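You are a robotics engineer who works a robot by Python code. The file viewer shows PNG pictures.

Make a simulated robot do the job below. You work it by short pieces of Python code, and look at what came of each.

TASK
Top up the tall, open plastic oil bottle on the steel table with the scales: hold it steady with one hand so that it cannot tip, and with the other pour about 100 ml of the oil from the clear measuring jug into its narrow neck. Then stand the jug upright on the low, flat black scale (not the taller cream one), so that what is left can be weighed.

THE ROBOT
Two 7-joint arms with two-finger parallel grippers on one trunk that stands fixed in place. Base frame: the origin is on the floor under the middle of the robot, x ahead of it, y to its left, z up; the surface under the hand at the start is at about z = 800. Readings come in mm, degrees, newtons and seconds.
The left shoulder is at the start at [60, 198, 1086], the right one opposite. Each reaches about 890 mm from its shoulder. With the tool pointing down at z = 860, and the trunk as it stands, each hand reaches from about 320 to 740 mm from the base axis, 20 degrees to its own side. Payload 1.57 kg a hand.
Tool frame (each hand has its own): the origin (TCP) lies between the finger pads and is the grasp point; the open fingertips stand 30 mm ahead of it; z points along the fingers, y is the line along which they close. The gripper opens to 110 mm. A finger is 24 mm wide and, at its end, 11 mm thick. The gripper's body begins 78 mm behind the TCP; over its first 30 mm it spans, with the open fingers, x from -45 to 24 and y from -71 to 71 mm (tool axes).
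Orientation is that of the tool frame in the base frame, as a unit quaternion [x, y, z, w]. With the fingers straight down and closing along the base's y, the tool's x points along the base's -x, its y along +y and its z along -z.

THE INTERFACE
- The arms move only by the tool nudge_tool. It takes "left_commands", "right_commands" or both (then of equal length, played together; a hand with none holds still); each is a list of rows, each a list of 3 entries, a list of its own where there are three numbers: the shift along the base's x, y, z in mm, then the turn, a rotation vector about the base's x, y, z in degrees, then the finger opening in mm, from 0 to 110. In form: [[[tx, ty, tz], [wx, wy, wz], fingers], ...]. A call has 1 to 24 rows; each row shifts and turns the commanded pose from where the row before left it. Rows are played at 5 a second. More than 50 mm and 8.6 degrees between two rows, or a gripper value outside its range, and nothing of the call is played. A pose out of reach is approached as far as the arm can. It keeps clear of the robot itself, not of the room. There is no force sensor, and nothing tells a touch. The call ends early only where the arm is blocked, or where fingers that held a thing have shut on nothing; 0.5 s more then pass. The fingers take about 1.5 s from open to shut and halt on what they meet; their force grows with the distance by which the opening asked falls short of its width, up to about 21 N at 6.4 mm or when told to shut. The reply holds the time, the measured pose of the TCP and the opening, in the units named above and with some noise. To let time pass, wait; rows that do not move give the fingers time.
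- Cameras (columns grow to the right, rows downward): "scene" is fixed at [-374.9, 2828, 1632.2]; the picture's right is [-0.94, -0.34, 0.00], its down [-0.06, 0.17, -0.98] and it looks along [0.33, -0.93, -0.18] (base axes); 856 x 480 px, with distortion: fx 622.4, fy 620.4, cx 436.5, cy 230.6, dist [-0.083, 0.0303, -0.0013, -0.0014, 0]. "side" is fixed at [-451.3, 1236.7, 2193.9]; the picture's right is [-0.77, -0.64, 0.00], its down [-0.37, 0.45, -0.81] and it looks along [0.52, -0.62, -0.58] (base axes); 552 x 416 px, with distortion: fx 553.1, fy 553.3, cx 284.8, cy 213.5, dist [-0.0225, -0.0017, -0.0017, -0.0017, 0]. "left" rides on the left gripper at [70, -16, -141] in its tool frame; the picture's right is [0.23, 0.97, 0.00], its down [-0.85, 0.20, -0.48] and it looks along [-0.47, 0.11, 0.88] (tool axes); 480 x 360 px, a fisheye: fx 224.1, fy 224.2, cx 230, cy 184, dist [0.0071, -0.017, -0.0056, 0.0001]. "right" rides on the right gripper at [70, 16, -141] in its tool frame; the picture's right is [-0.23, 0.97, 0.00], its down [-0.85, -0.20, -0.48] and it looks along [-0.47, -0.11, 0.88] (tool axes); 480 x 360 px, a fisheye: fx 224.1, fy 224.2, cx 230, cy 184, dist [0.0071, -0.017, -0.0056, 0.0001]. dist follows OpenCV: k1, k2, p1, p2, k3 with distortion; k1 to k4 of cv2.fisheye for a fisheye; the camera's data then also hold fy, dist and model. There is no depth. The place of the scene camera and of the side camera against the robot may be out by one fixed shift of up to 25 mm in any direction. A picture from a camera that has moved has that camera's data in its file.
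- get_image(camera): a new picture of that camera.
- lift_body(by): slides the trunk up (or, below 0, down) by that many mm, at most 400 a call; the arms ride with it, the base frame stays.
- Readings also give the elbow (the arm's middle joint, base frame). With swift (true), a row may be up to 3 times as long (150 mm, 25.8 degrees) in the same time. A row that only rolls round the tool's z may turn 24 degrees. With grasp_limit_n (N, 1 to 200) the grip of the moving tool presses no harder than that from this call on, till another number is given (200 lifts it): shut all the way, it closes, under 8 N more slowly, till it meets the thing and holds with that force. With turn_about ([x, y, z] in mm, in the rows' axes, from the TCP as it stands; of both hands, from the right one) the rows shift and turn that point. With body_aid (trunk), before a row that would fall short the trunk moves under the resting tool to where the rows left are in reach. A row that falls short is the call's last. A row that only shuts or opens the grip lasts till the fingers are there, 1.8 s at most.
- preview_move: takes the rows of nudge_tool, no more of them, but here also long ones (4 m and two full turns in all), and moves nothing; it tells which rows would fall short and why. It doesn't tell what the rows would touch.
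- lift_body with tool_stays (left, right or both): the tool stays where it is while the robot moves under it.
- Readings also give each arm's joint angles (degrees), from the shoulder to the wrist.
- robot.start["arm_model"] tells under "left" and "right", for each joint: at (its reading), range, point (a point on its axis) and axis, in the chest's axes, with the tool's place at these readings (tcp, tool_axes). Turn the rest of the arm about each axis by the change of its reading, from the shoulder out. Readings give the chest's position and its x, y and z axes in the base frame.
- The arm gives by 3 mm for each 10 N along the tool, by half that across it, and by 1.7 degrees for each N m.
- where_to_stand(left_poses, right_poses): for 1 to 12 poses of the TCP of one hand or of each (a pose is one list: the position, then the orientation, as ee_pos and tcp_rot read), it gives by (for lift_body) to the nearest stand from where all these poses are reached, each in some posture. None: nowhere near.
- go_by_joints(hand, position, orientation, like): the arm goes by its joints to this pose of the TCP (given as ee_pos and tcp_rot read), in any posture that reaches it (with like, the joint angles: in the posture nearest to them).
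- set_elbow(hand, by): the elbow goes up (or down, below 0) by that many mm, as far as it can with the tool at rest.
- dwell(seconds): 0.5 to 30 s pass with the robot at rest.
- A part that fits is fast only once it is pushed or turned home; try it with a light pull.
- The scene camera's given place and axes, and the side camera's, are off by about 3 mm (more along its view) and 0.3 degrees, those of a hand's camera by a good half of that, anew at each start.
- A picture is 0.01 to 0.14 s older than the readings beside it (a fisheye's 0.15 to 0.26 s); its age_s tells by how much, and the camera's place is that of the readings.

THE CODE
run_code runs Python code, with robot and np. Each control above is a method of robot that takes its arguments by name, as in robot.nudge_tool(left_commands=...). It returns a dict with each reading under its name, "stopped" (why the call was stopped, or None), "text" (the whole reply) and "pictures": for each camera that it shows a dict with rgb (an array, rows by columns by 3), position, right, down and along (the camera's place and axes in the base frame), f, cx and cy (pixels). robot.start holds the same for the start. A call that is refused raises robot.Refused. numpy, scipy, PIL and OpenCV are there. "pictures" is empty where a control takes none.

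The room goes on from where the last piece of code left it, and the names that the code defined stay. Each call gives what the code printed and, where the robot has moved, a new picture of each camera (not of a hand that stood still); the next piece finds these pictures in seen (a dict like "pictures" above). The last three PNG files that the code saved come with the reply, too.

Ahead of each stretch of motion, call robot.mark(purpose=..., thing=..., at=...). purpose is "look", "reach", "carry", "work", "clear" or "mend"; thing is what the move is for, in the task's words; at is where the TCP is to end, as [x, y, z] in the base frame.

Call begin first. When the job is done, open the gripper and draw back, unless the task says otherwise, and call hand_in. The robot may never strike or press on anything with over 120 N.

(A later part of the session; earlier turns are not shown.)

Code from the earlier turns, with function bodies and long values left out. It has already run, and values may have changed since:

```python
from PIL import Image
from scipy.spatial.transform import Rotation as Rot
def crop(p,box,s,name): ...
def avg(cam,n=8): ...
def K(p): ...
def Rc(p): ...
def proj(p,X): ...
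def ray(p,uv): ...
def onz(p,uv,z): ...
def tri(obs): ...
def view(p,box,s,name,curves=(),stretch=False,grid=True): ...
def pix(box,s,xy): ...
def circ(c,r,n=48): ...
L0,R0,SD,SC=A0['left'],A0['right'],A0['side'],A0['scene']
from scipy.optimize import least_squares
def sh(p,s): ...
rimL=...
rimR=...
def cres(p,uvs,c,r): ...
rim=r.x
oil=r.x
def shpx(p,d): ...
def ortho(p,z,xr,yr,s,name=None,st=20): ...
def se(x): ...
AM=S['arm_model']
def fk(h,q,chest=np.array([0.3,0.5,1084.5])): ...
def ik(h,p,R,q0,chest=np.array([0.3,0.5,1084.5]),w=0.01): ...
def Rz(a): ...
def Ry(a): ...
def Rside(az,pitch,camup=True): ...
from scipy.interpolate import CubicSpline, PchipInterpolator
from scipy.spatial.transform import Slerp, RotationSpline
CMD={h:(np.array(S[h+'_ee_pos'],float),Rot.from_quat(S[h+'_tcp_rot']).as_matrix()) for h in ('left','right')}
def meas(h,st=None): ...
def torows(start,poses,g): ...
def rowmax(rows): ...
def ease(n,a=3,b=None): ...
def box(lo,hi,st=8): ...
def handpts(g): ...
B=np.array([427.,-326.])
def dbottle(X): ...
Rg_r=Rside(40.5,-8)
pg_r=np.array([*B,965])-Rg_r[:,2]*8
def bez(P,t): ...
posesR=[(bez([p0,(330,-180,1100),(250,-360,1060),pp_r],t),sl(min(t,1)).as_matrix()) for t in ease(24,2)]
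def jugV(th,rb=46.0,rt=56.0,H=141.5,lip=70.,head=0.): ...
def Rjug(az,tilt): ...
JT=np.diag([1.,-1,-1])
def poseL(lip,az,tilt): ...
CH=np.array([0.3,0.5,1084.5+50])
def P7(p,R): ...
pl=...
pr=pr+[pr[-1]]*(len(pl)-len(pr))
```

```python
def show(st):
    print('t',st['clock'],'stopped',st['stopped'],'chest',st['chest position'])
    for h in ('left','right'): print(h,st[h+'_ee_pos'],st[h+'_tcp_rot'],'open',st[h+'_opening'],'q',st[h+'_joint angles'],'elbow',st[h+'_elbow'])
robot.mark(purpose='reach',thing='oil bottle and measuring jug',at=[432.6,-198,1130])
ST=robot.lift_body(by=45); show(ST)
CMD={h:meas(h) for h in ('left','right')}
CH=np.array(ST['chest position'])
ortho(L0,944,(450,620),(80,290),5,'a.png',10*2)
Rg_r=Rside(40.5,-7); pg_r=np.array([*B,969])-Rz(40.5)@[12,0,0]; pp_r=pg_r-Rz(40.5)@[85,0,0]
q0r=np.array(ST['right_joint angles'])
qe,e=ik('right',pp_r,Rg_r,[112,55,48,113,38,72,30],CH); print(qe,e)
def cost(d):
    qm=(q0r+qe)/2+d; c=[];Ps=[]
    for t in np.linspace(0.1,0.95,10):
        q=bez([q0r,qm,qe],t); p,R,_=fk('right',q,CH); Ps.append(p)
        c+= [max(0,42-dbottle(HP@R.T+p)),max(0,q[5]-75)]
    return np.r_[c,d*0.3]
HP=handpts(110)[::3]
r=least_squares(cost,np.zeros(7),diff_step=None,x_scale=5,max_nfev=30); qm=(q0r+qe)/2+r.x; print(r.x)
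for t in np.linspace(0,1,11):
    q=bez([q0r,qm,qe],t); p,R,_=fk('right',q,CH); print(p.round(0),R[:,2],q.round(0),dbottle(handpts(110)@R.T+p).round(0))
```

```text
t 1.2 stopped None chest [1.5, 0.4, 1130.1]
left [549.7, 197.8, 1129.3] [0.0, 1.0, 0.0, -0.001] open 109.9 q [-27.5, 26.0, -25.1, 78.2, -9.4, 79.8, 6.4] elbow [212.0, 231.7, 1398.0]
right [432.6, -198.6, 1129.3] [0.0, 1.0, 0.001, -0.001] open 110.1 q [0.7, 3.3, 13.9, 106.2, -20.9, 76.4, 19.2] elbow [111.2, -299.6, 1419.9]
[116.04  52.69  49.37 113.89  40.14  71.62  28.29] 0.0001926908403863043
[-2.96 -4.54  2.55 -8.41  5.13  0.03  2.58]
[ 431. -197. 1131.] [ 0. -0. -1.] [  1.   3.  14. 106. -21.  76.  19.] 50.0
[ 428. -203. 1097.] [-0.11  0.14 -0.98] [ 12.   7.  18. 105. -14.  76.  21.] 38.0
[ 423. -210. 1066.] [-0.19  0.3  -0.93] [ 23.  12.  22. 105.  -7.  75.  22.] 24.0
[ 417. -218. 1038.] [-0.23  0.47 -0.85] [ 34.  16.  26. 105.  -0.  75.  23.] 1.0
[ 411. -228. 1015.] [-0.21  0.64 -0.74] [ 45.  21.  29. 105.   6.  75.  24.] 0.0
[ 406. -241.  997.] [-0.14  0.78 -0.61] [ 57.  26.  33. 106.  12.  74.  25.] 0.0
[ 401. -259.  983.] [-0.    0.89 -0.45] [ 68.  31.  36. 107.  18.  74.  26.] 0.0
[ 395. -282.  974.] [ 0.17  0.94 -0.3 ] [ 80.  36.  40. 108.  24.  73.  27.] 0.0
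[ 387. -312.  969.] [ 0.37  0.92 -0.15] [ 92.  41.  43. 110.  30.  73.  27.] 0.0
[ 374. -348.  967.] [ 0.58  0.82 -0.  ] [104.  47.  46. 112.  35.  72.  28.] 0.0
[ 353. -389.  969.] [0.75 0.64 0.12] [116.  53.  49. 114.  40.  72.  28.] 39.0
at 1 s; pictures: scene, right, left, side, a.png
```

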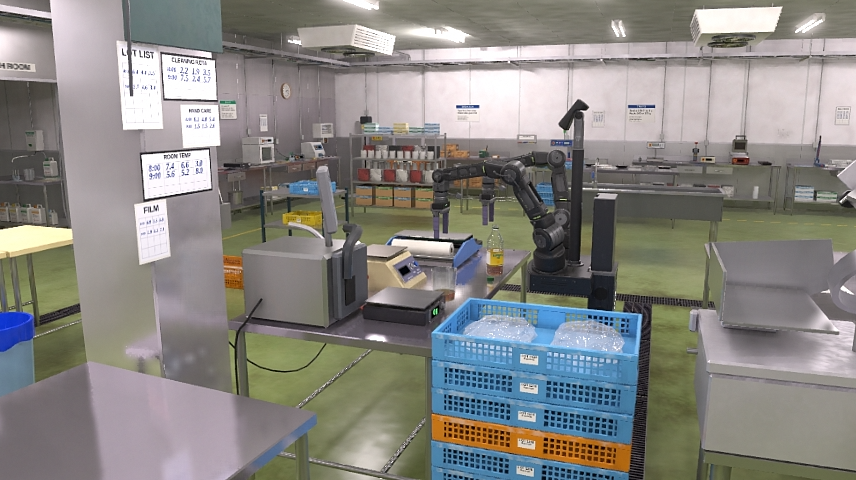

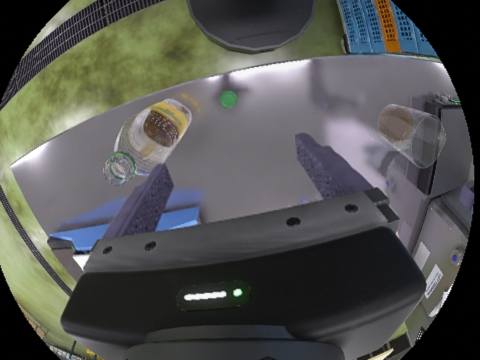

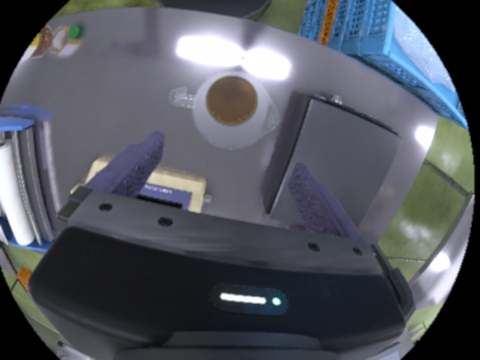

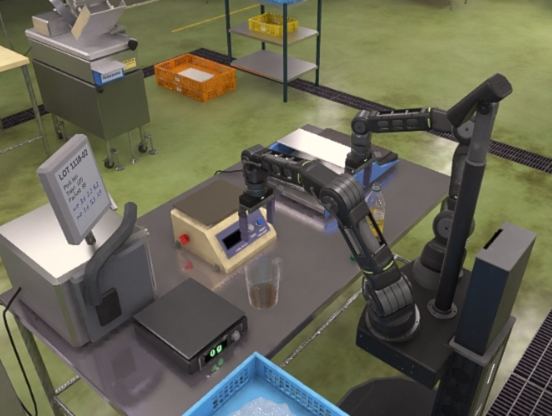

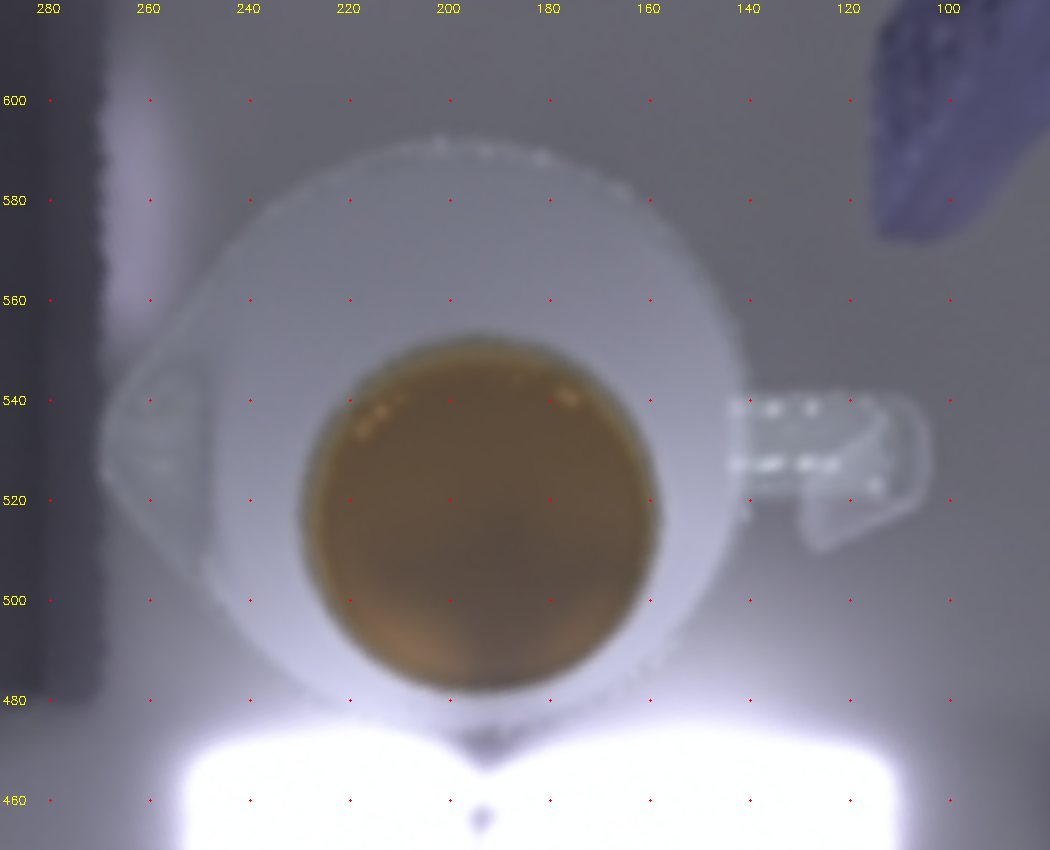

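```python
A1={c:avg(c,8) for c in ['left','right']}
def cp(d): return [q0r,q0r+(qe-q0r)/3+d[:7],q0r+2*(qe-q0r)/3+d[7:],qe]
def cost(d):
    c=[]
    for t in np.linspace(0.08,0.92,12):
        q=bez(cp(d),t); p,R,_=fk('right',q,CH)
        c+= [max(0,50-dbottle(HP@R.T+p)),max(0,q[5]-76),max(0,6-q[1]),max(0,q[3]-135),max(0,q[0]-120)]
    return np.r_[c,d*0.2]
d0=np.array([10,-3,0,20,0,0,0,20,-5,0,20,0,0,0.])
r=least_squares(cost,d0,x_scale=5,max_nfev=40); print(r.x,r.cost); CP=cp(r.x)
posesR=[]
for t in ease(24,2):
    q=bez(CP,t); p,R,Pj=fk('right',q,CH); p=p+(1-t)*(CMD['right'][0]-fk('right',q0r,CH)[0]); posesR.append((p,R)); print(p.round(0),R[:,2],q.round(0),dbottle(handpts(110)@R.T+p).round(0),Pj[5].round(0))
rowsR=torows(CMD['right'],posesR,110); print(rowmax(rowsR))
Rg_l=Rjug(90.3,0)@JT; pp_l=np.array([532.5,106,1000.])
sl=Slerp([0,1],Rot.from_matrix([CMD['left'][1],Rg_l]))
posesL=[(bez([CMD['left'][0],(533,106,1090),pp_l],t),sl(min(t,1)).as_matrix()) for t in ease(24,2)]
rowsL=torows(CMD['left'],posesL,np.interp(np.arange(24),[0,10],[105,55])); print(rowmax(rowsL))
print(robot.preview_move(left_commands=rowsL,right_commands=rowsR)['text'])
```

```text
[ -9.59 -17.63  11.96  40.11  -4.91   0.91  -2.69  45.69 -16.75 -37.16  18.11  -8.29   5.13  -2.74] 134.6145499570962
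[ 422. -196. 1119.] [-0.03  0.   -1.  ] [  2.   3.  15. 108. -20.  76.  19.] 46.0 [ 429. -196. 1363.]
[ 400. -195. 1098.] [-0.1   0.02 -0.99] [  5.   3.  17. 112. -19.  76.  19.] 47.0 [ 424. -198. 1342.]
[ 369. -198. 1071.] [-0.21  0.04 -0.98] [ 10.   3.  19. 116. -17.  76.  19.] 51.0 [ 418. -207. 1310.]
[ 338. -205. 1047.] [-0.31  0.08 -0.95] [ 16.   4.  21. 120. -14.  76.  19.] 42.0 [ 412. -224. 1279.]
[ 310. -213. 1027.] [-0.39  0.14 -0.91] [ 22.   4.  22. 124. -12.  76.  20.] 44.0 [ 405. -246. 1249.]
[ 283. -221. 1010.] [-0.47  0.22 -0.86] [ 28.   5.  22. 126. -10.  76.  20.] 52.0 [ 395. -273. 1220.]
[ 259. -227.  997.] [-0.51  0.31 -0.8 ] [ 35.   6.  23. 129.  -8.  76.  20.] 54.0 [ 382. -303. 1192.]
[ 238. -233.  986.] [-0.53  0.42 -0.73] [ 43.   8.  23. 130.  -5.  76.  20.] 43.0 [ 366. -334. 1166.]
[ 220. -237.  977.] [-0.52  0.53 -0.67] [ 50.   9.  23. 131.  -3.  76.  21.] 36.0 [ 346. -365. 1141.]
[ 207. -240.  970.] [-0.48  0.64 -0.6 ] [ 57.  11.  23. 132.  -0.  76.  21.] 45.0 [ 322. -395. 1117.]
[ 197. -244.  964.] [-0.41  0.74 -0.53] [ 65.  13.  22. 132.   2.  76.  21.] 53.0 [ 295. -423. 1095.]
[ 192. -248.  958.] [-0.31  0.82 -0.47] [ 72.  15.  22. 132.   5.  76.  22.] 72.0 [ 266. -448. 1074.]
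[ 189. -255.  952.] [-0.19  0.89 -0.42] [ 79.  17.  22. 131.   7.  76.  22.] 96.0 [ 235. -469. 1055.]
[ 189. -263.  945.] [-0.06  0.92 -0.38] [ 86.  20.  22. 130.  10.  76.  23.] 111.0 [ 204. -487. 1037.]
[ 191. -273.  938.] [ 0.07  0.94 -0.34] [ 92.  23.  23. 129.  13.  76.  23.] 118.0 [ 174. -501. 1021.]
[ 196. -285.  931.] [ 0.2   0.93 -0.3 ] [ 98.  26.  24. 128.  16.  76.  24.] 116.0 [ 148. -511. 1005.]
[ 203. -298.  925.] [ 0.32  0.91 -0.27] [103.  29.  26. 126.  19.  75.  24.] 102.0 [ 125. -519.  990.]
[ 215. -313.  919.] [ 0.43  0.87 -0.23] [107.  33.  28. 124.  22.  75.  25.] 88.0 [ 110. -525.  976.]
[ 230. -329.  916.] [ 0.53  0.83 -0.19] [111.  36.  30. 122.  26.  74.  25.] 74.0 [ 101. -530.  963.]
[ 251. -345.  917.] [ 0.61  0.78 -0.14] [114.  40.  34. 120.  29.  74.  26.] 61.0 [ 102. -534.  951.]
[ 279. -362.  924.] [ 0.68  0.73 -0.07] [116.  44.  38. 118.  33.  73.  27.] 50.0 [ 114. -539.  942.]
[ 313. -377.  941.] [0.73 0.68 0.01] [116.  48.  43. 116.  36.  72.  28.] 41.0 [ 136. -543.  937.]
[ 339. -385.  958.] [0.75 0.66 0.08] [116.  51.  47. 115.  39.  72.  28.] 38.0 [ 157. -545.  938.]
[ 353. -389.  969.] [0.75 0.64 0.12] [116.  53.  49. 114.  40.  72.  28.] 39.0 [ 170. -546.  939.]
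(np.float64(42.0), np.float64(10.3))
(np.float64(8.8), np.float64(4.1))
every row is in reach
at 1 s; pictures: scene, side
```

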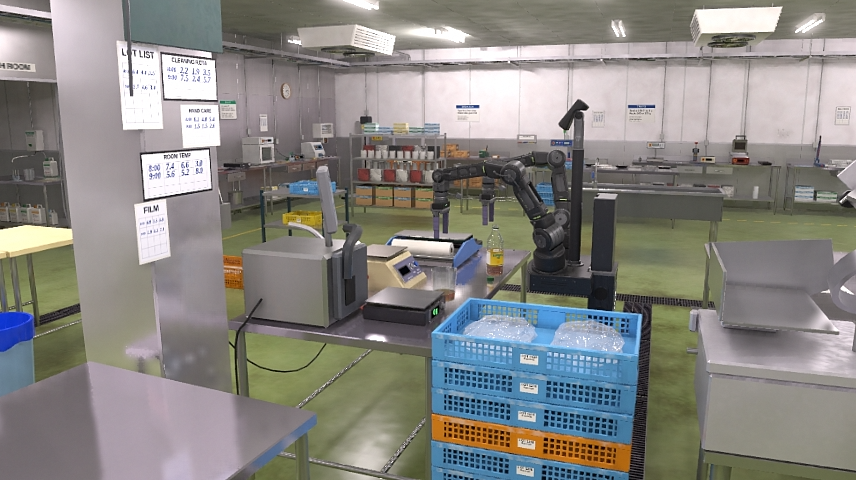

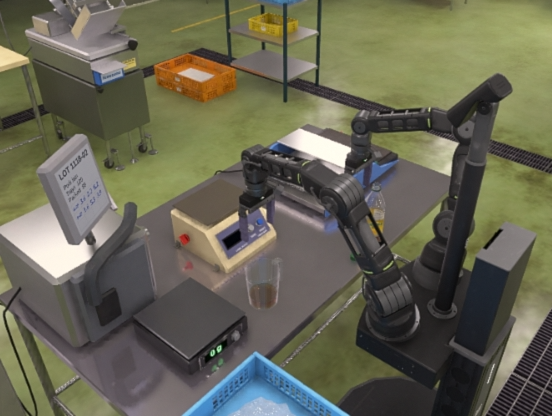

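```python
import time
def fkf(h,q,chest):
    m=AMn[h]; R=np.eye(3); t=np.zeros(3)
    for i in range(7):
        a=np.radians(q[i]-m['at'][i]); Ri=np.eye(3)+np.sin(a)*m['K'][i]+(1-np.cos(a))*m['K2'][i]; p=m['p'][i]
        t=t+R@(p-Ri@p); R=R@Ri
    return R@m['tcp']+t+chest,R@m['T']
AMn={}
for h in AM:
    m=AM[h]; Ks=[]
    for a in m['axis']:
        a=np.array(a)/np.linalg.norm(a); Ks.append(np.array([[0,-a[2],a[1]],[a[2],0,-a[0]],[-a[1],a[0],0]]))
    AMn[h]=dict(at=m['at'],K=Ks,K2=[k@k for k in Ks],p=np.array(m['point']),tcp=np.array(m['tcp']),T=np.array(m['tool_axes']).T)
N=8; ts=np.arange(1,N)/N
p0,R0r=fkf('right',q0r,CH); sl=Slerp([0,1],Rot.from_matrix([R0r,Rg_r]))
Q=[]
for t in ts:
    pt=bez([p0,(360,-220,1150),(290,-370,1080),pp_r],t); Rt=sl(t).as_matrix(); ql=q0r+(qe-q0r)*t
    def f(q):
        p,R=fkf('right',q,CH); return np.r_[(p-pt)*0.5,np.degrees(Rot.from_matrix(R@Rt.T).as_rotvec()),(q-ql)*0.15,5*max(0,q[5]-77),5*max(0,4-q[1])]
    Q.append(least_squares(f,ql).x)
cache={}
def kn(q):
    k=q.tobytes()
    if k not in cache:
        p,R=fkf('right',q,CH); cache[k]=(p,R,dbottle(HP@R.T+p))
    return cache[k]
def cost(x):
    Qs=np.vstack([q0r,x.reshape(-1,7),qe]); ks=[kn(q) for q in Qs]; Ps=np.array([k[0] for k in ks]); Rs=np.array([k[1] for k in ks]); cl=np.array([k[2] for k in ks])[1:-1]
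    return np.r_[np.diff(Ps,axis=0).ravel()*0.3,np.diff(Ps,2,axis=0).ravel()*0.3,np.diff(Rs,axis=0).ravel()*40,np.diff(Qs,axis=0).ravel()*0.4,np.diff(Qs,2,axis=0).ravel()*0.4,3*np.maximum(0,55-cl),8*np.maximum(0,Qs[1:,5]-77),4*np.maximum(0,4-Qs[1:,1]),4*np.maximum(0,Qs[:,0]-120)]
t0=time.time(); r=least_squares(cost,np.ravel(Q),x_scale=5,max_nfev=40); print(time.time()-t0)
cs=CubicSpline(np.arange(N+1)/N,np.vstack([q0r,r.x.reshape(-1,7),qe]))
posesR=[]
for t in ease(24,1,2):
    q=cs(t); p,R,Pj=fk('right',q,CH); p=p+(1-t)*(CMD['right'][0]-p0); posesR.append((p,R)); print(p.round(0),R[:,2],q.round(0),dbottle(handpts(110)@R.T+p).round(0),Pj[5].round(0))
rowsR=torows(CMD['right'],posesR,110); print(rowmax(rowsR))
print(robot.preview_move(left_commands=rowsL,right_commands=rowsR)['text'])
```

```text
0.40071702003479004
[ 427. -195. 1127.] [-0.03  0.06 -1.  ] [  6.   3.  18. 106. -18.  77.  19.] 50.0 [ 433. -208. 1371.]
[ 417. -193. 1120.] [-0.08  0.17 -0.98] [ 18.   3.  26. 107. -11.  77.  18.] 52.0 [ 436. -232. 1360.]
[ 407. -195. 1111.] [-0.12  0.27 -0.96] [ 29.   3.  33. 108.  -6.  77.  16.] 53.0 [ 436. -260. 1345.]
[ 397. -202. 1102.] [-0.15  0.37 -0.92] [ 41.   3.  40. 109.  -1.  77.  15.] 50.0 [ 433. -290. 1327.]
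[ 388. -212. 1094.] [-0.16  0.46 -0.87] [ 54.   3.  46. 111.   4.  77.  12.] 45.0 [ 425. -322. 1308.]
[ 379. -224. 1086.] [-0.14  0.54 -0.83] [ 66.   3.  52. 113.   9.  77.   9.] 33.0 [ 413. -355. 1289.]
[ 371. -239. 1080.] [-0.11  0.61 -0.78] [ 78.   2.  57. 114.  13.  77.   5.] 32.0 [ 396. -387. 1271.]
[ 363. -254. 1072.] [-0.06  0.68 -0.73] [ 89.   2.  62. 116.  17.  77.   1.] 33.0 [ 376. -418. 1252.]
[ 353. -268. 1063.] [-0.    0.73 -0.68] [ 99.   3.  66. 117.  20.  77.  -3.] 33.0 [ 353. -445. 1229.]
[ 341. -278. 1054.] [ 0.05  0.79 -0.61] [107.   7.  70. 119.  22.  77.  -6.] 35.0 [ 328. -470. 1203.]
[ 329. -286. 1047.] [ 0.12  0.84 -0.53] [114.  12.  71. 121.  22.  77.  -8.] 42.0 [ 300. -490. 1176.]
[ 318. -296. 1040.] [ 0.19  0.88 -0.44] [118.  17.  71. 122.  22.  77. -10.] 53.0 [ 272. -509. 1148.]
[ 308. -307. 1033.] [ 0.26  0.9  -0.35] [121.  23.  69. 122.  22.  77. -11.] 55.0 [ 244. -525. 1120.]
[ 301. -319. 1025.] [ 0.34  0.9  -0.27] [122.  28.  66. 122.  23.  78. -12.] 54.0 [ 218. -538. 1091.]
[ 299. -334. 1018.] [ 0.43  0.89 -0.18] [122.  32.  62. 121.  24.  78. -11.] 47.0 [ 195. -549. 1063.]
[ 301. -353. 1011.] [ 0.52  0.85 -0.11] [123.  36.  59. 119.  28.  78.  -8.] 44.0 [ 174. -558. 1039.]
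[ 306. -372. 1005.] [ 0.6   0.79 -0.05] [123.  39.  56. 117.  31.  78.  -5.] 49.0 [ 158. -565. 1018.]
[ 310. -386.  999.] [ 0.66  0.75 -0.  ] [122.  42.  54. 116.  33.  78.   0.] 56.0 [ 149. -568. 1000.]
[ 317. -393.  993.] [0.69 0.72 0.04] [121.  45.  52. 115.  35.  77.   5.] 57.0 [ 148. -567.  985.]
[ 324. -394.  988.] [0.71 0.7  0.07] [120.  47.  52. 114.  36.  76.  11.] 54.0 [ 151. -564.  971.]
[ 333. -393.  983.] [0.72 0.69 0.1 ] [119.  49.  51. 114.  37.  75.  17.] 47.0 [ 158. -559.  959.]
[ 343. -390.  977.] [0.73 0.67 0.11] [117.  51.  50. 114.  38.  74.  23.] 41.0 [ 165. -553.  949.]
[ 350. -389.  972.] [0.75 0.65 0.12] [116.  52.  50. 114.  39.  72.  27.] 39.0 [ 169. -548.  943.]
[ 353. -389.  969.] [0.75 0.64 0.12] [116.  53.  49. 114.  40.  72.  28.] 39.0 [ 170. -546.  939.]
(np.float64(20.4), np.float64(9.1))
every row is in reach
at 1 s; pictures: scene, side
```

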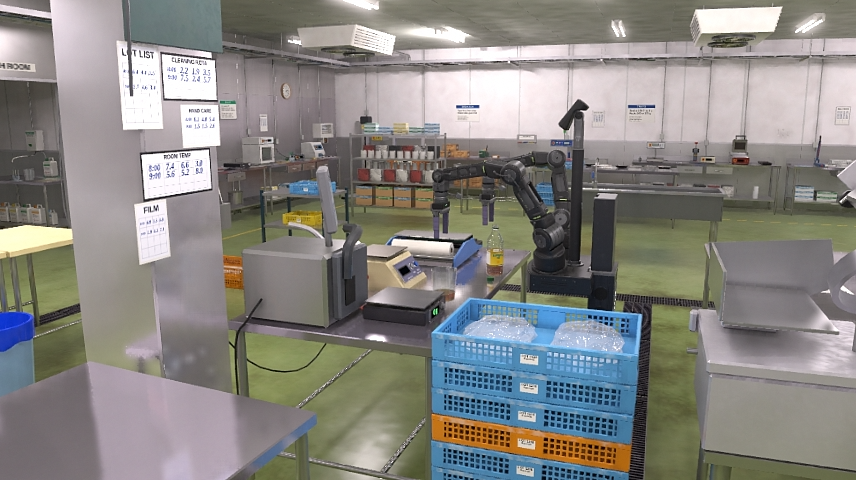

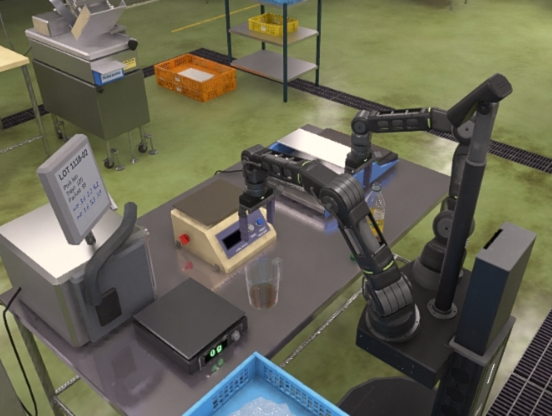

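```python
tt=np.linspace(0,1,201); PR=[fkf('right',cs(t),CH) for t in tt]
w=np.r_[0,np.cumsum([np.hypot(np.degrees(Rot.from_matrix(b[1]@a[1].T).magnitude()),np.linalg.norm(b[0]-a[0])/8) for a,b in zip(PR[:-1],PR[1:])])]; w/=w[-1]
posesR=[]
for t in np.interp(ease(24,1,1),w,tt):
    p,R=fkf('right',cs(t),CH); p=p+(1-t)*(CMD['right'][0]-p0)+np.array([-14,0,14])*np.sin(np.pi*min(t/0.65,1))**2; posesR.append((p,R))
cl=[dbottle(handpts(110)@R.T+p).round(0) for p,R in posesR]; print(min(cl))
rowsR=torows(CMD['right'],posesR,110); print(rowmax(rowsR))
def go(pl=None,gl=None,pr=None,gr=None,**kw):
    global ST
    a={}
    if pl is not None: a['left_commands']=torows(CMD['left'],pl,gl)
    if pr is not None: a['right_commands']=torows(CMD['right'],pr,gr)
    ST=robot.nudge_tool(**a,**kw)
    if pl is not None: CMD['left']=pl[-1]
    if pr is not None: CMD['right']=pr[-1]
    return ST
def err():
    for h in ('left','right'):
        p,R=meas(h); print(h,'err',p-CMD[h][0],np.degrees(Rot.from_matrix(R@CMD[h][1].T).as_rotvec()))
tx=robot.preview_move(left_commands=rowsL,right_commands=rowsR)['text']; print(tx)
if tx=='every row is in reach' and min(cl)>35 and rowmax(rowsR)[1]<8.5:
    robot.mark(purpose='reach',thing='oil bottle and measuring jug',at=pp_r.tolist())
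    go(posesL,np.interp(np.arange(24),[0,10],[105,55]),posesR,110); print(ST['text']); err()
```

```text
39.0
(np.float64(21.5), np.float64(7.3))
every row is in reach
clock: 9.0
left_ee_pos: [531.9, 106.6, 1001.1]
left_tcp_rot: [0.707, 0.708, -0.003, -0.001]
left_opening: 54.7
left_joint angles: [-19.4, 32.0, -6.2, 93.8, -18.3, 60.7, -65.8]
left_elbow: [240.4, 224.5, 1378.9]
right_ee_pos: [351.9, -389.3, 970.4]
right_tcp_rot: [0.623, 0.23, 0.701, -0.26]
right_opening: 110.1
right_joint angles: [-55.8, -61.3, -119.8, 114.4, 29.2, 65.7, 37.4]
right_elbow: [-69.9, -475.6, 1171.6]
left joints allow a turn about the tool's z of: [120.0, -290.0]
right joints allow a turn about the tool's z of: [150.0, -230.0]
trunk travel left (down, up): [-579.0, 11.0]
chest position: [0.7, -2.2, 1130.8]
chest axes: [[1.0, 0.0, -0.0008], [0.0, 1.0, 0.0011], [0.0008, -0.0011, 1.0]]
left err [-0.6  0.6  1.1] [-0.16  0.32 -0.22]
right err [-1.34 -0.3   1.4 ] [-0.08  0.23  0.12]
at 9 s; pictures: scene, right, left, side
```

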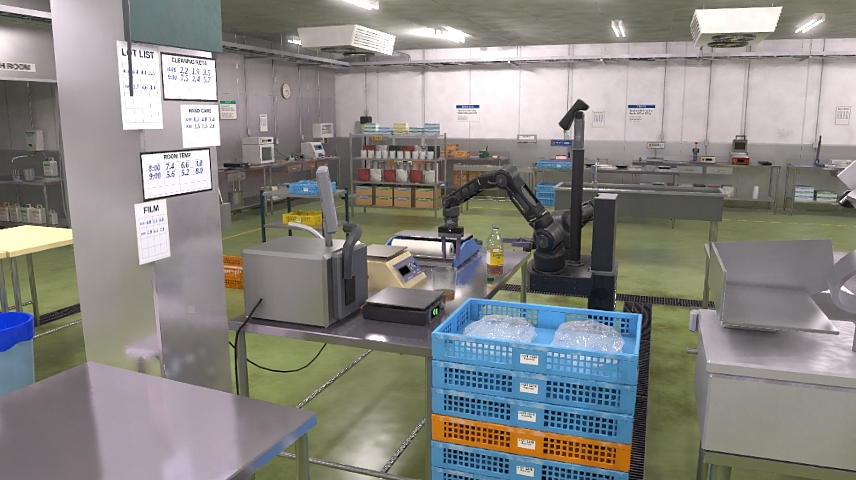

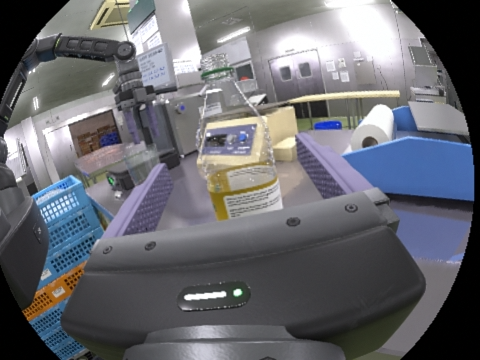

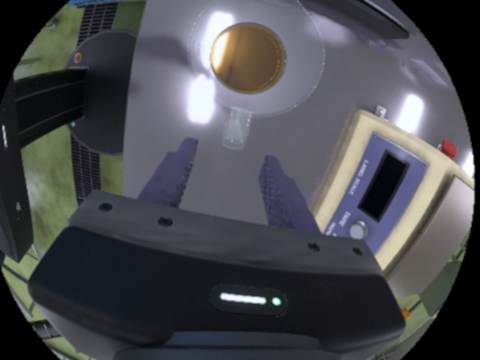

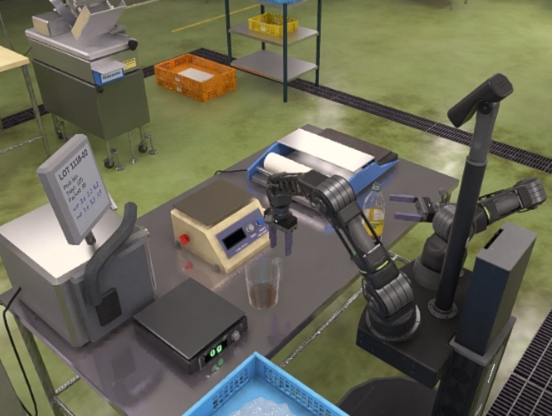

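```python
A2={c:avg(c,10) for c in ['left','right']}; ST2=ST
L2,R2=A2['left'],A2['right']
cv=[circ([*B,1074],14),circ([*B,1055],16),circ([*B,969],40),circ([*B,932],40)]
view(R2,(180,35,300,200),6,'a.png',cv)
hb=np.array([[x,y,z] for x in (522,543) for y in (101,112) for z in np.arange(855,936,8)])
view(L2,(160,0,340,165),6,'b.png',[circ(rim[:3],rim[3]),circ(oil[:3],oil[3]),hb])
view(R2,(105,125,175,200),14,'c.png',[circ(rim[:3],rim[3]),circ(oil[:3],oil[3]),hb])
```

```text
at 9 s; pictures: a.png, b.png, c.png
```

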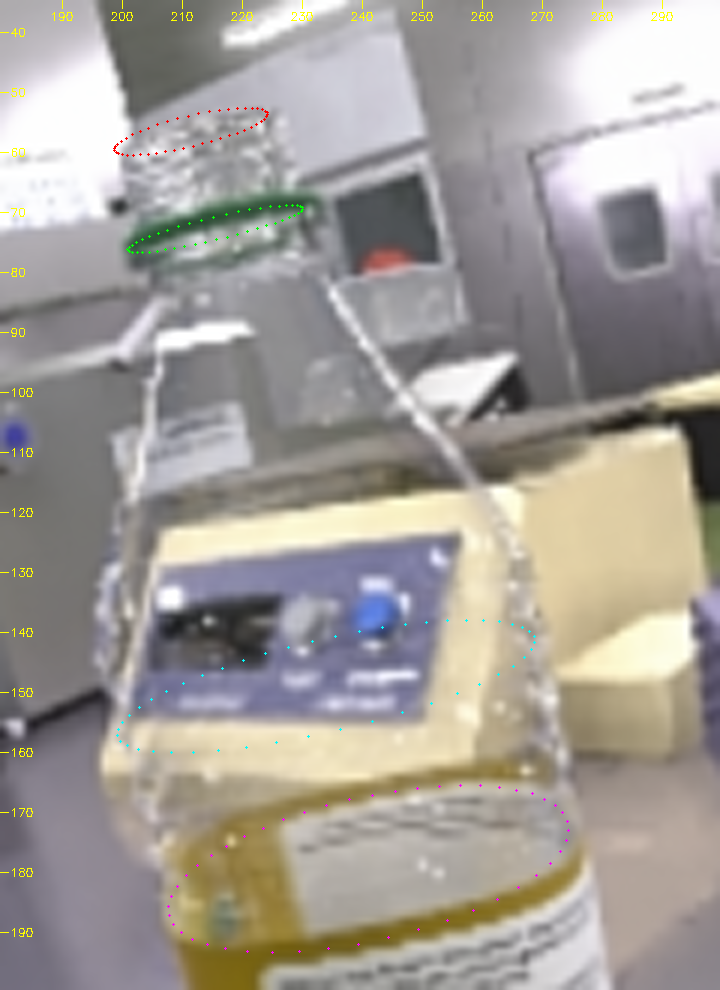

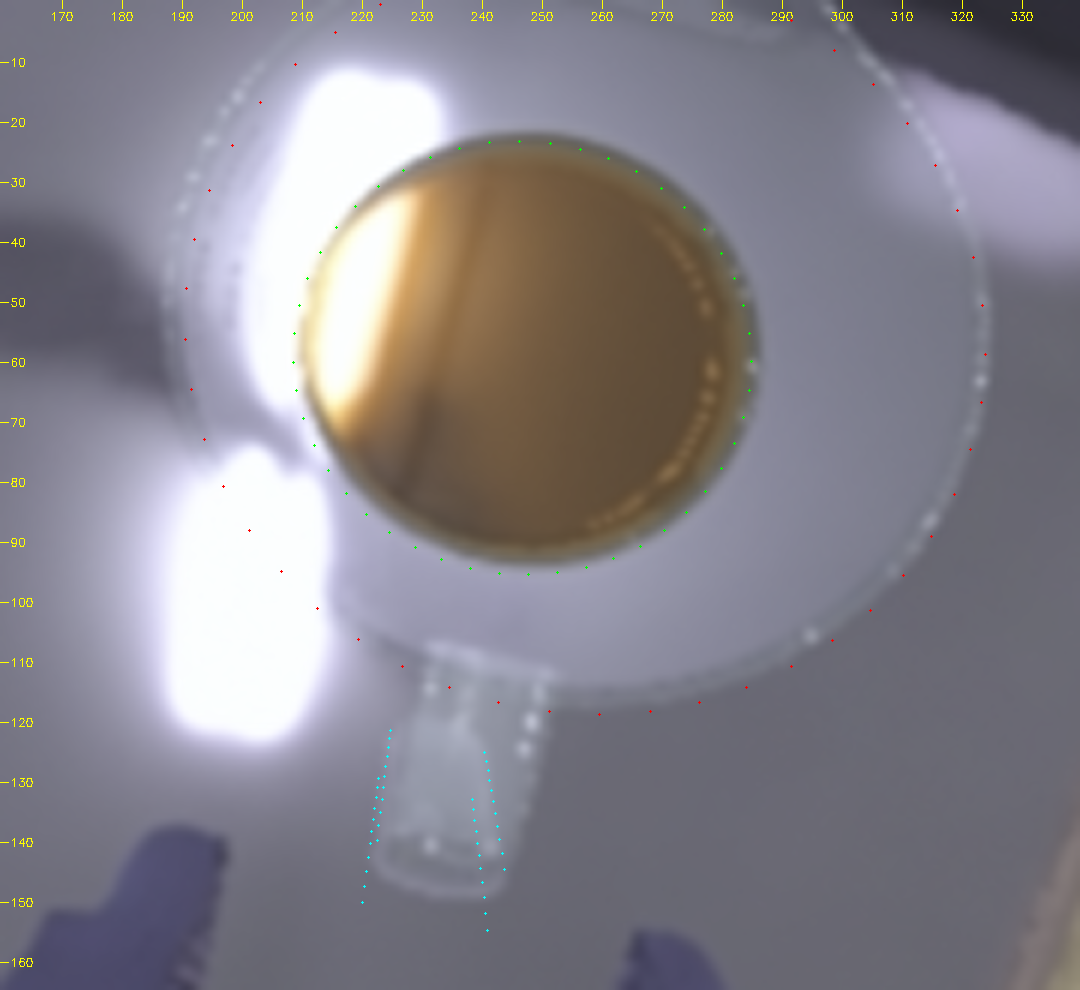

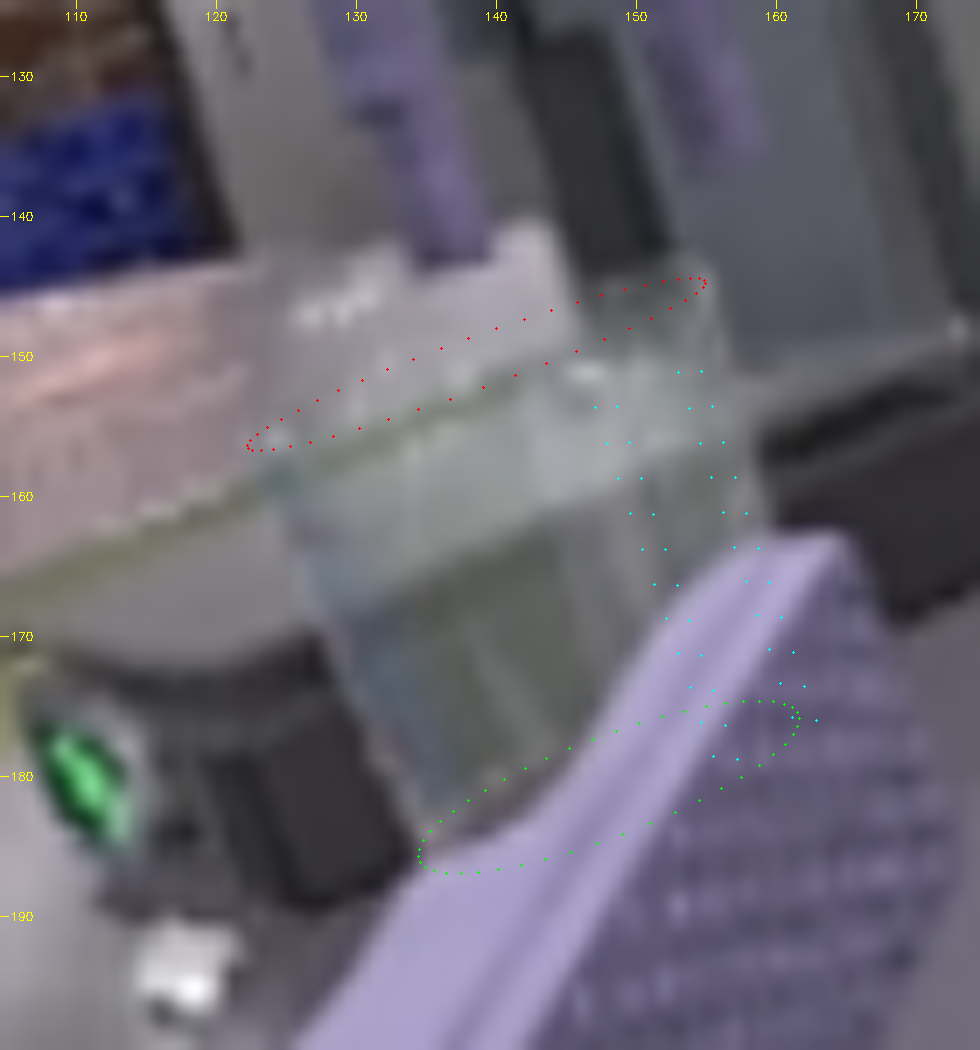

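```python
b2=(160,0)
rimL2=[pix(b2,6,q) for q in [(232,92),(204,137),(176,205),(162,290),(165,370),(185,440),(560,709),(640,709),(730,684),(818,641),(900,578),(940,524),(975,440),(992,340),(983,250),(958,178),(914,100)]]
r=least_squares(lambda x:np.r_[cres(L0,rimL,x[:3],x[3]),cres(R0,rimR,x[:3],x[3]-1),cres(L2,rimL2,x[:3],x[3])],rim,diff_step=1e-4); print('rim',r.x,r.fun.round(1)); rim=r.x
for q in [(373,865),(432,895),(497,893),(422,690),(550,705)]: print(onz(L2,pix(b2,6,q),930).round(1))
print('ring',tri([(R2,pix((180,35),6,(224,228))),(R0,pix((70,85),8,(273,795)))]))
print('mouth',tri([(R2,pix((180,35),6,(200,133))),(R0,pix((70,85),8,(205,873)))]))
B=np.array([427.5,-326.8])
pg_r=np.array([*B,970])-Rz(40.5)@[11,0,0]; pg_l=np.array([532.8,109.5,895.])
def line(h,p,R=None,n=8,a=2,b=None):
    p0,R0_=CMD[h]; R=R0_ if R is None else R; sl=Slerp([0,1],Rot.from_matrix([R0_,R]))
    return [(p0+(np.array(p)-p0)*t,sl(min(t,1)).as_matrix()) for t in ease(n,a,b)]
pl,pr=line('left',pg_l,n=9,b=3),line('right',pg_r,n=9,b=3)
tx=robot.preview_move(left_commands=torows(CMD['left'],pl,55),right_commands=torows(CMD['right'],pr,110))['text']; print(tx)
if tx=='every row is in reach':
    robot.mark(purpose='reach',thing='oil bottle and measuring jug',at=pg_r.tolist())
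    go(pl,np.linspace(55,42,9),pr,110); show(ST); err()
    A3={c:avg(c,6) for c in ['left','right']}; ST3=ST
    if ST['stopped'] is None:
        robot.mark(purpose='reach',thing='oil bottle',at=pg_r.tolist())
        go(pr=[CMD['right']],gr=72,grasp_limit_n=12); show(ST); err()
```

```text
rim [532.69 199.88 944.29  59.84] [-0.4 -1.  -1.  -0.7 -0.5  0.3  0.6  0.3  0.7  1.3  1.3  0.6  0.4  0.8  1.3 -0.1 -0.   0.3  0.3 -0.3 -0.2 -0.6 -0.8 -0.5 -0.3 -0.1 -0.1 -0.1 -0.1 -0.1 -0.4
 -0.3  0.2 -0.1  0.7  0.7 -0.3 -0.3  0.1 -0.2 -0.3 -0.3 -0.8]
[522.5 106.  930. ]
[533.2 103.1 930. ]
[543.6 106.  930. ]
[523.6 136.4 930. ]
[543.8 138.9 930. ]
ring (array([ 428.01, -325.66, 1053.79]), [array([-0.8,  1.2]), array([-0.9,  1.3])])
mouth (array([ 428.13, -325.58, 1072.32]), [array([-0.8,  1.2]), array([-1. ,  1.4])])
every row is in reach
t 11.3 stopped None chest [1.1, -2.3, 1130.8]
left [530.5, 110.6, 897.7] [0.706, 0.709, -0.001, 0.0] open 41.8 q [-16.0, 41.6, -7.4, 97.6, -20.5, 46.8, -64.6] elbow [283.1, 215.9, 1342.7]
right [419.7, -333.2, 971.8] [0.622, 0.23, 0.701, -0.26] open 110.1 q [-63.9, -65.8, -117.8, 119.4, 32.9, 51.6, 34.5] elbow [-36.0, -492.0, 1140.7]
left err [-2.3  1.1  2.7] [-0.08  0.08 -0.06]
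right err [0.56 0.74 1.8 ] [-0.05  0.15  0.15]
t 13.6 stopped None chest [1.1, -2.3, 1130.8]
left [530.7, 110.5, 897.8] [0.706, 0.709, -0.001, 0.0] open 41.8 q [-16.0, 41.6, -7.4, 97.5, -20.5, 46.8, -64.6] elbow [283.6, 214.0, 1344.1]
right [418.9, -334.4, 971.5] [0.622, 0.228, 0.702, -0.262] open 78.4 q [-63.9, -66.0, -117.9, 119.2, 32.9, 51.8, 34.6] elbow [-36.6, -491.0, 1140.8]
left err [-2.1  1.   2.8] [-0.08  0.08 -0.06]
right err [-0.24 -0.46  1.5 ] [0.28 0.19 0.14]
at 14 s; pictures: scene, right, left, side
```

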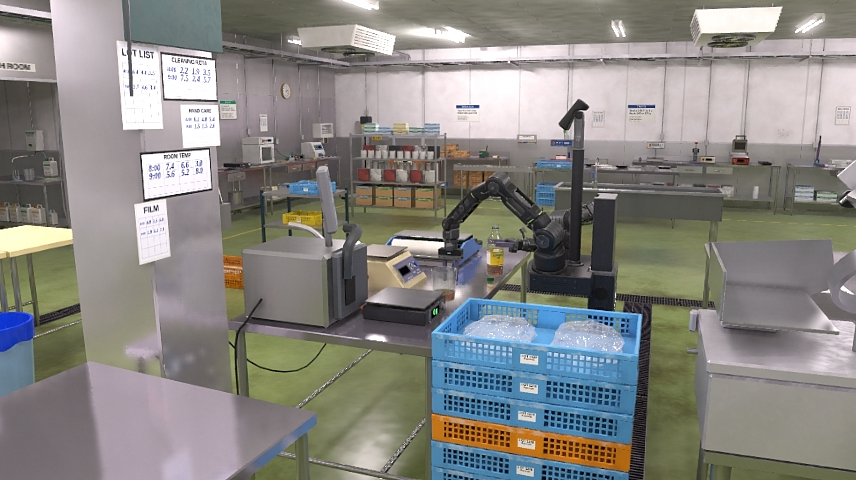

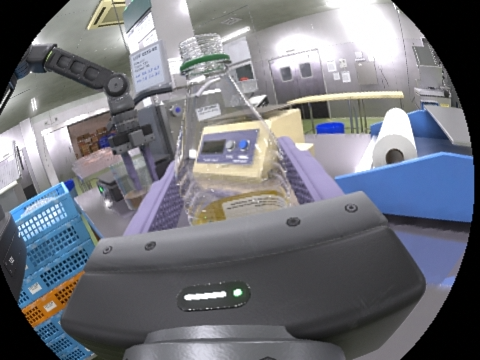

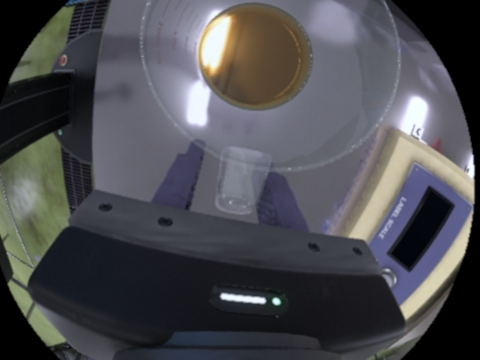

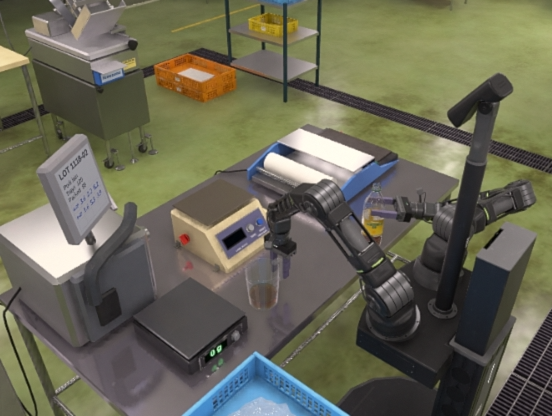

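```python
A4={c:avg(c,16) for c in ['left','right']}; ST4=ST
L4,R4=A4['left'],A4['right']
hb=np.array([[x,y,z] for x in (522.5,543.5) for y in (103,113) for z in np.arange(855,936,5)])
view(L4,(130,0,410,230),4,'a.png',[circ(rim[:3],rim[3],90),circ([*rim[:2],837],50,90),hb])
view(L4,(135,0,255,130),9,'b.png',stretch=(70,190))
view(R4,(165,20,245,95),13,'c.png',[circ([*B,1073],14),circ([*B,1054],16)])
```

```text
at 14 s; pictures: a.png, b.png, c.png
```

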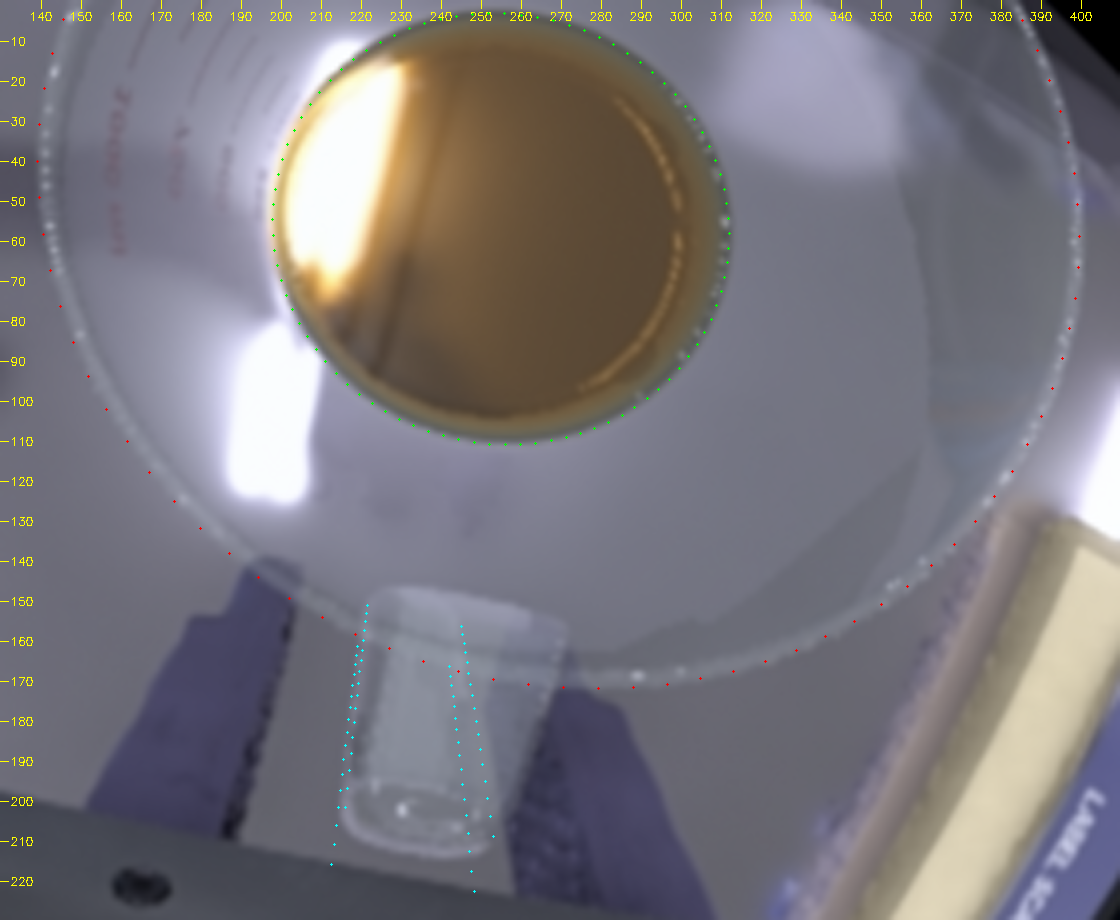

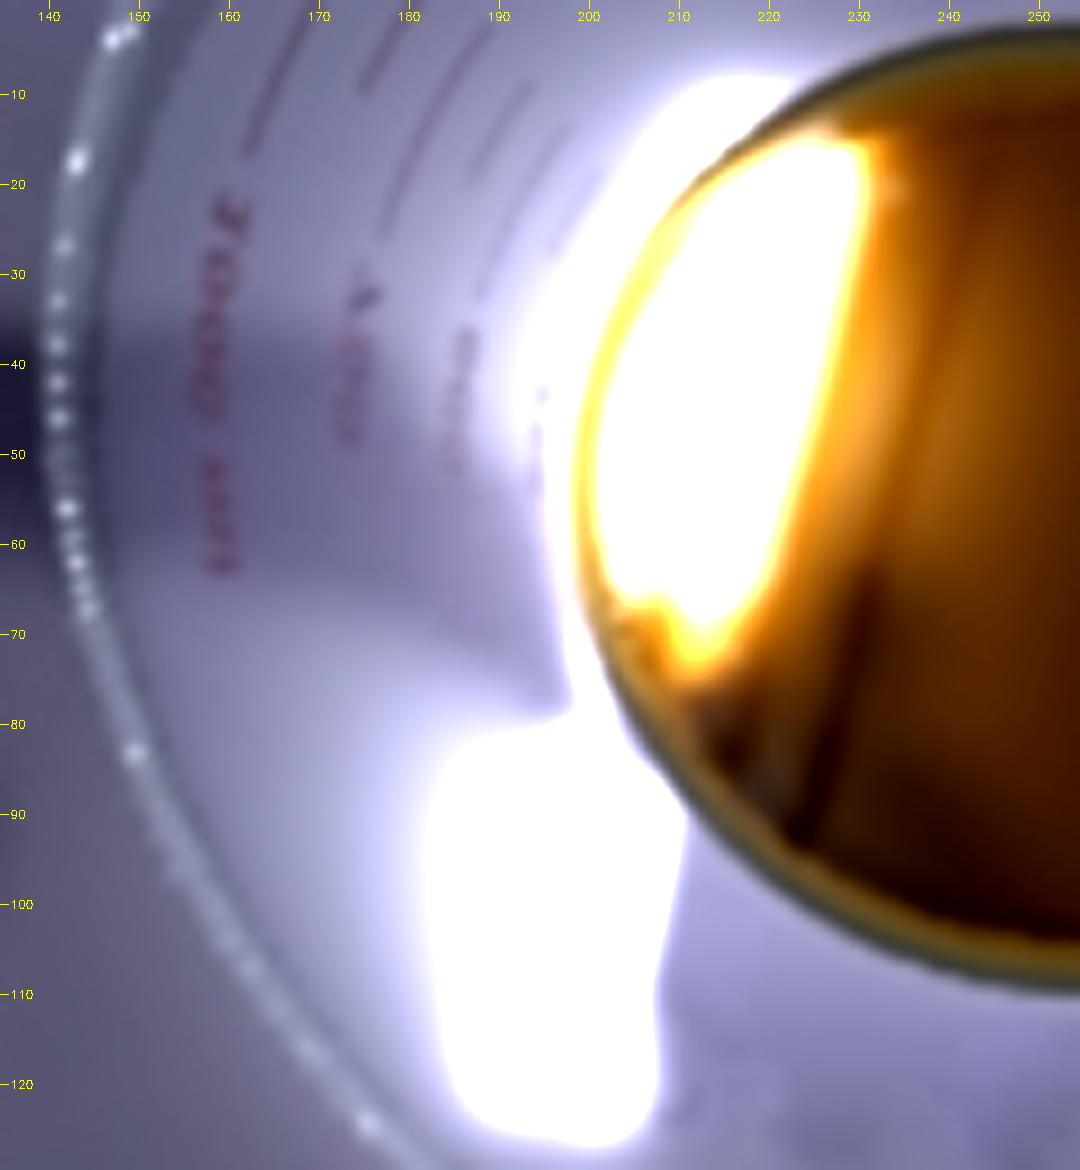

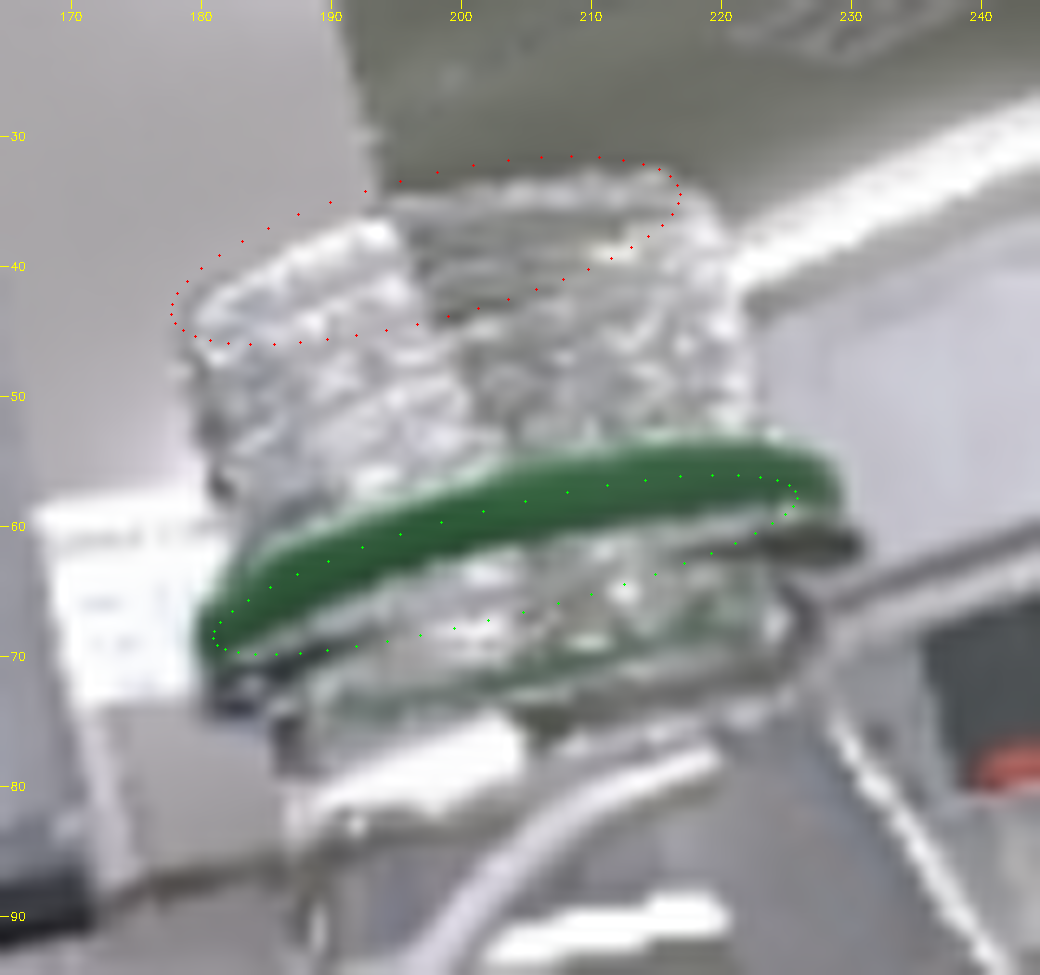

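```python
p,R=CMD['left']; p=p+[2.6,-0.3,-1.5]
robot.mark(purpose='reach',thing='measuring jug',at=p.tolist())
go([(p,R),(p,R)],[36,0],grasp_limit_n=200); show(ST); err()
L5=avg('left',10); ST5=ST
if 14<ST['left_opening']<24:
    robot.mark(purpose='carry',thing='measuring jug',at=(p+[0,-10,70]).tolist())
    go([(bez([p,p+[0,0,40],p+[0,-10,70]],t),R) for t in ease(8,3)],0); show(ST); err()
    L6=avg('left',16); ST6=ST
    Image.fromarray(np.hstack([q['rgb'][:240,120:420] for q in (L4,L5,L6)])).resize((1800,480),Image.BICUBIC).save('a.png')
```

```text
t 14.7 stopped None chest [1.2, -2.3, 1130.8]
left [533.5, 109.9, 894.7] [0.706, 0.709, 0.0, -0.001] open 22.0 q [-16.0, 42.1, -7.4, 97.0, -20.6, 46.7, -64.6] elbow [285.7, 214.4, 1346.4]
right [418.8, -334.4, 971.5] [0.621, 0.228, 0.703, -0.261] open 78.4 q [-63.8, -66.0, -117.9, 119.3, 32.9, 51.8, 34.6] elbow [-39.6, -491.6, 1141.2]
left err [-1.9  0.7  1.2] [ 0.08  0.08 -0.06]
right err [-0.34 -0.46  1.5 ] [0.26 0.01 0.05]
t 16.7 stopped None chest [1.8, -0.3, 1131.5]
left [532.5, 99.9, 965.7] [0.706, 0.708, -0.002, 0.002] open 21.6 q [-19.7, 35.5, -7.4, 95.3, -18.2, 55.5, -65.1] elbow [258.5, 215.0, 1367.5]
right [418.8, -334.3, 971.5] [0.622, 0.227, 0.702, -0.26] open 78.4 q [-63.8, -66.0, -117.8, 119.3, 32.9, 51.8, 34.6] elbow [-39.6, -491.6, 1141.2]
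left err [-2.9  0.7  2.2] [-0.32 -0.   -0.14]
right err [-0.34 -0.36  1.5 ] [ 0.22  0.16 -0.09]
at 17 s; pictures: scene, left, side, a.png
```

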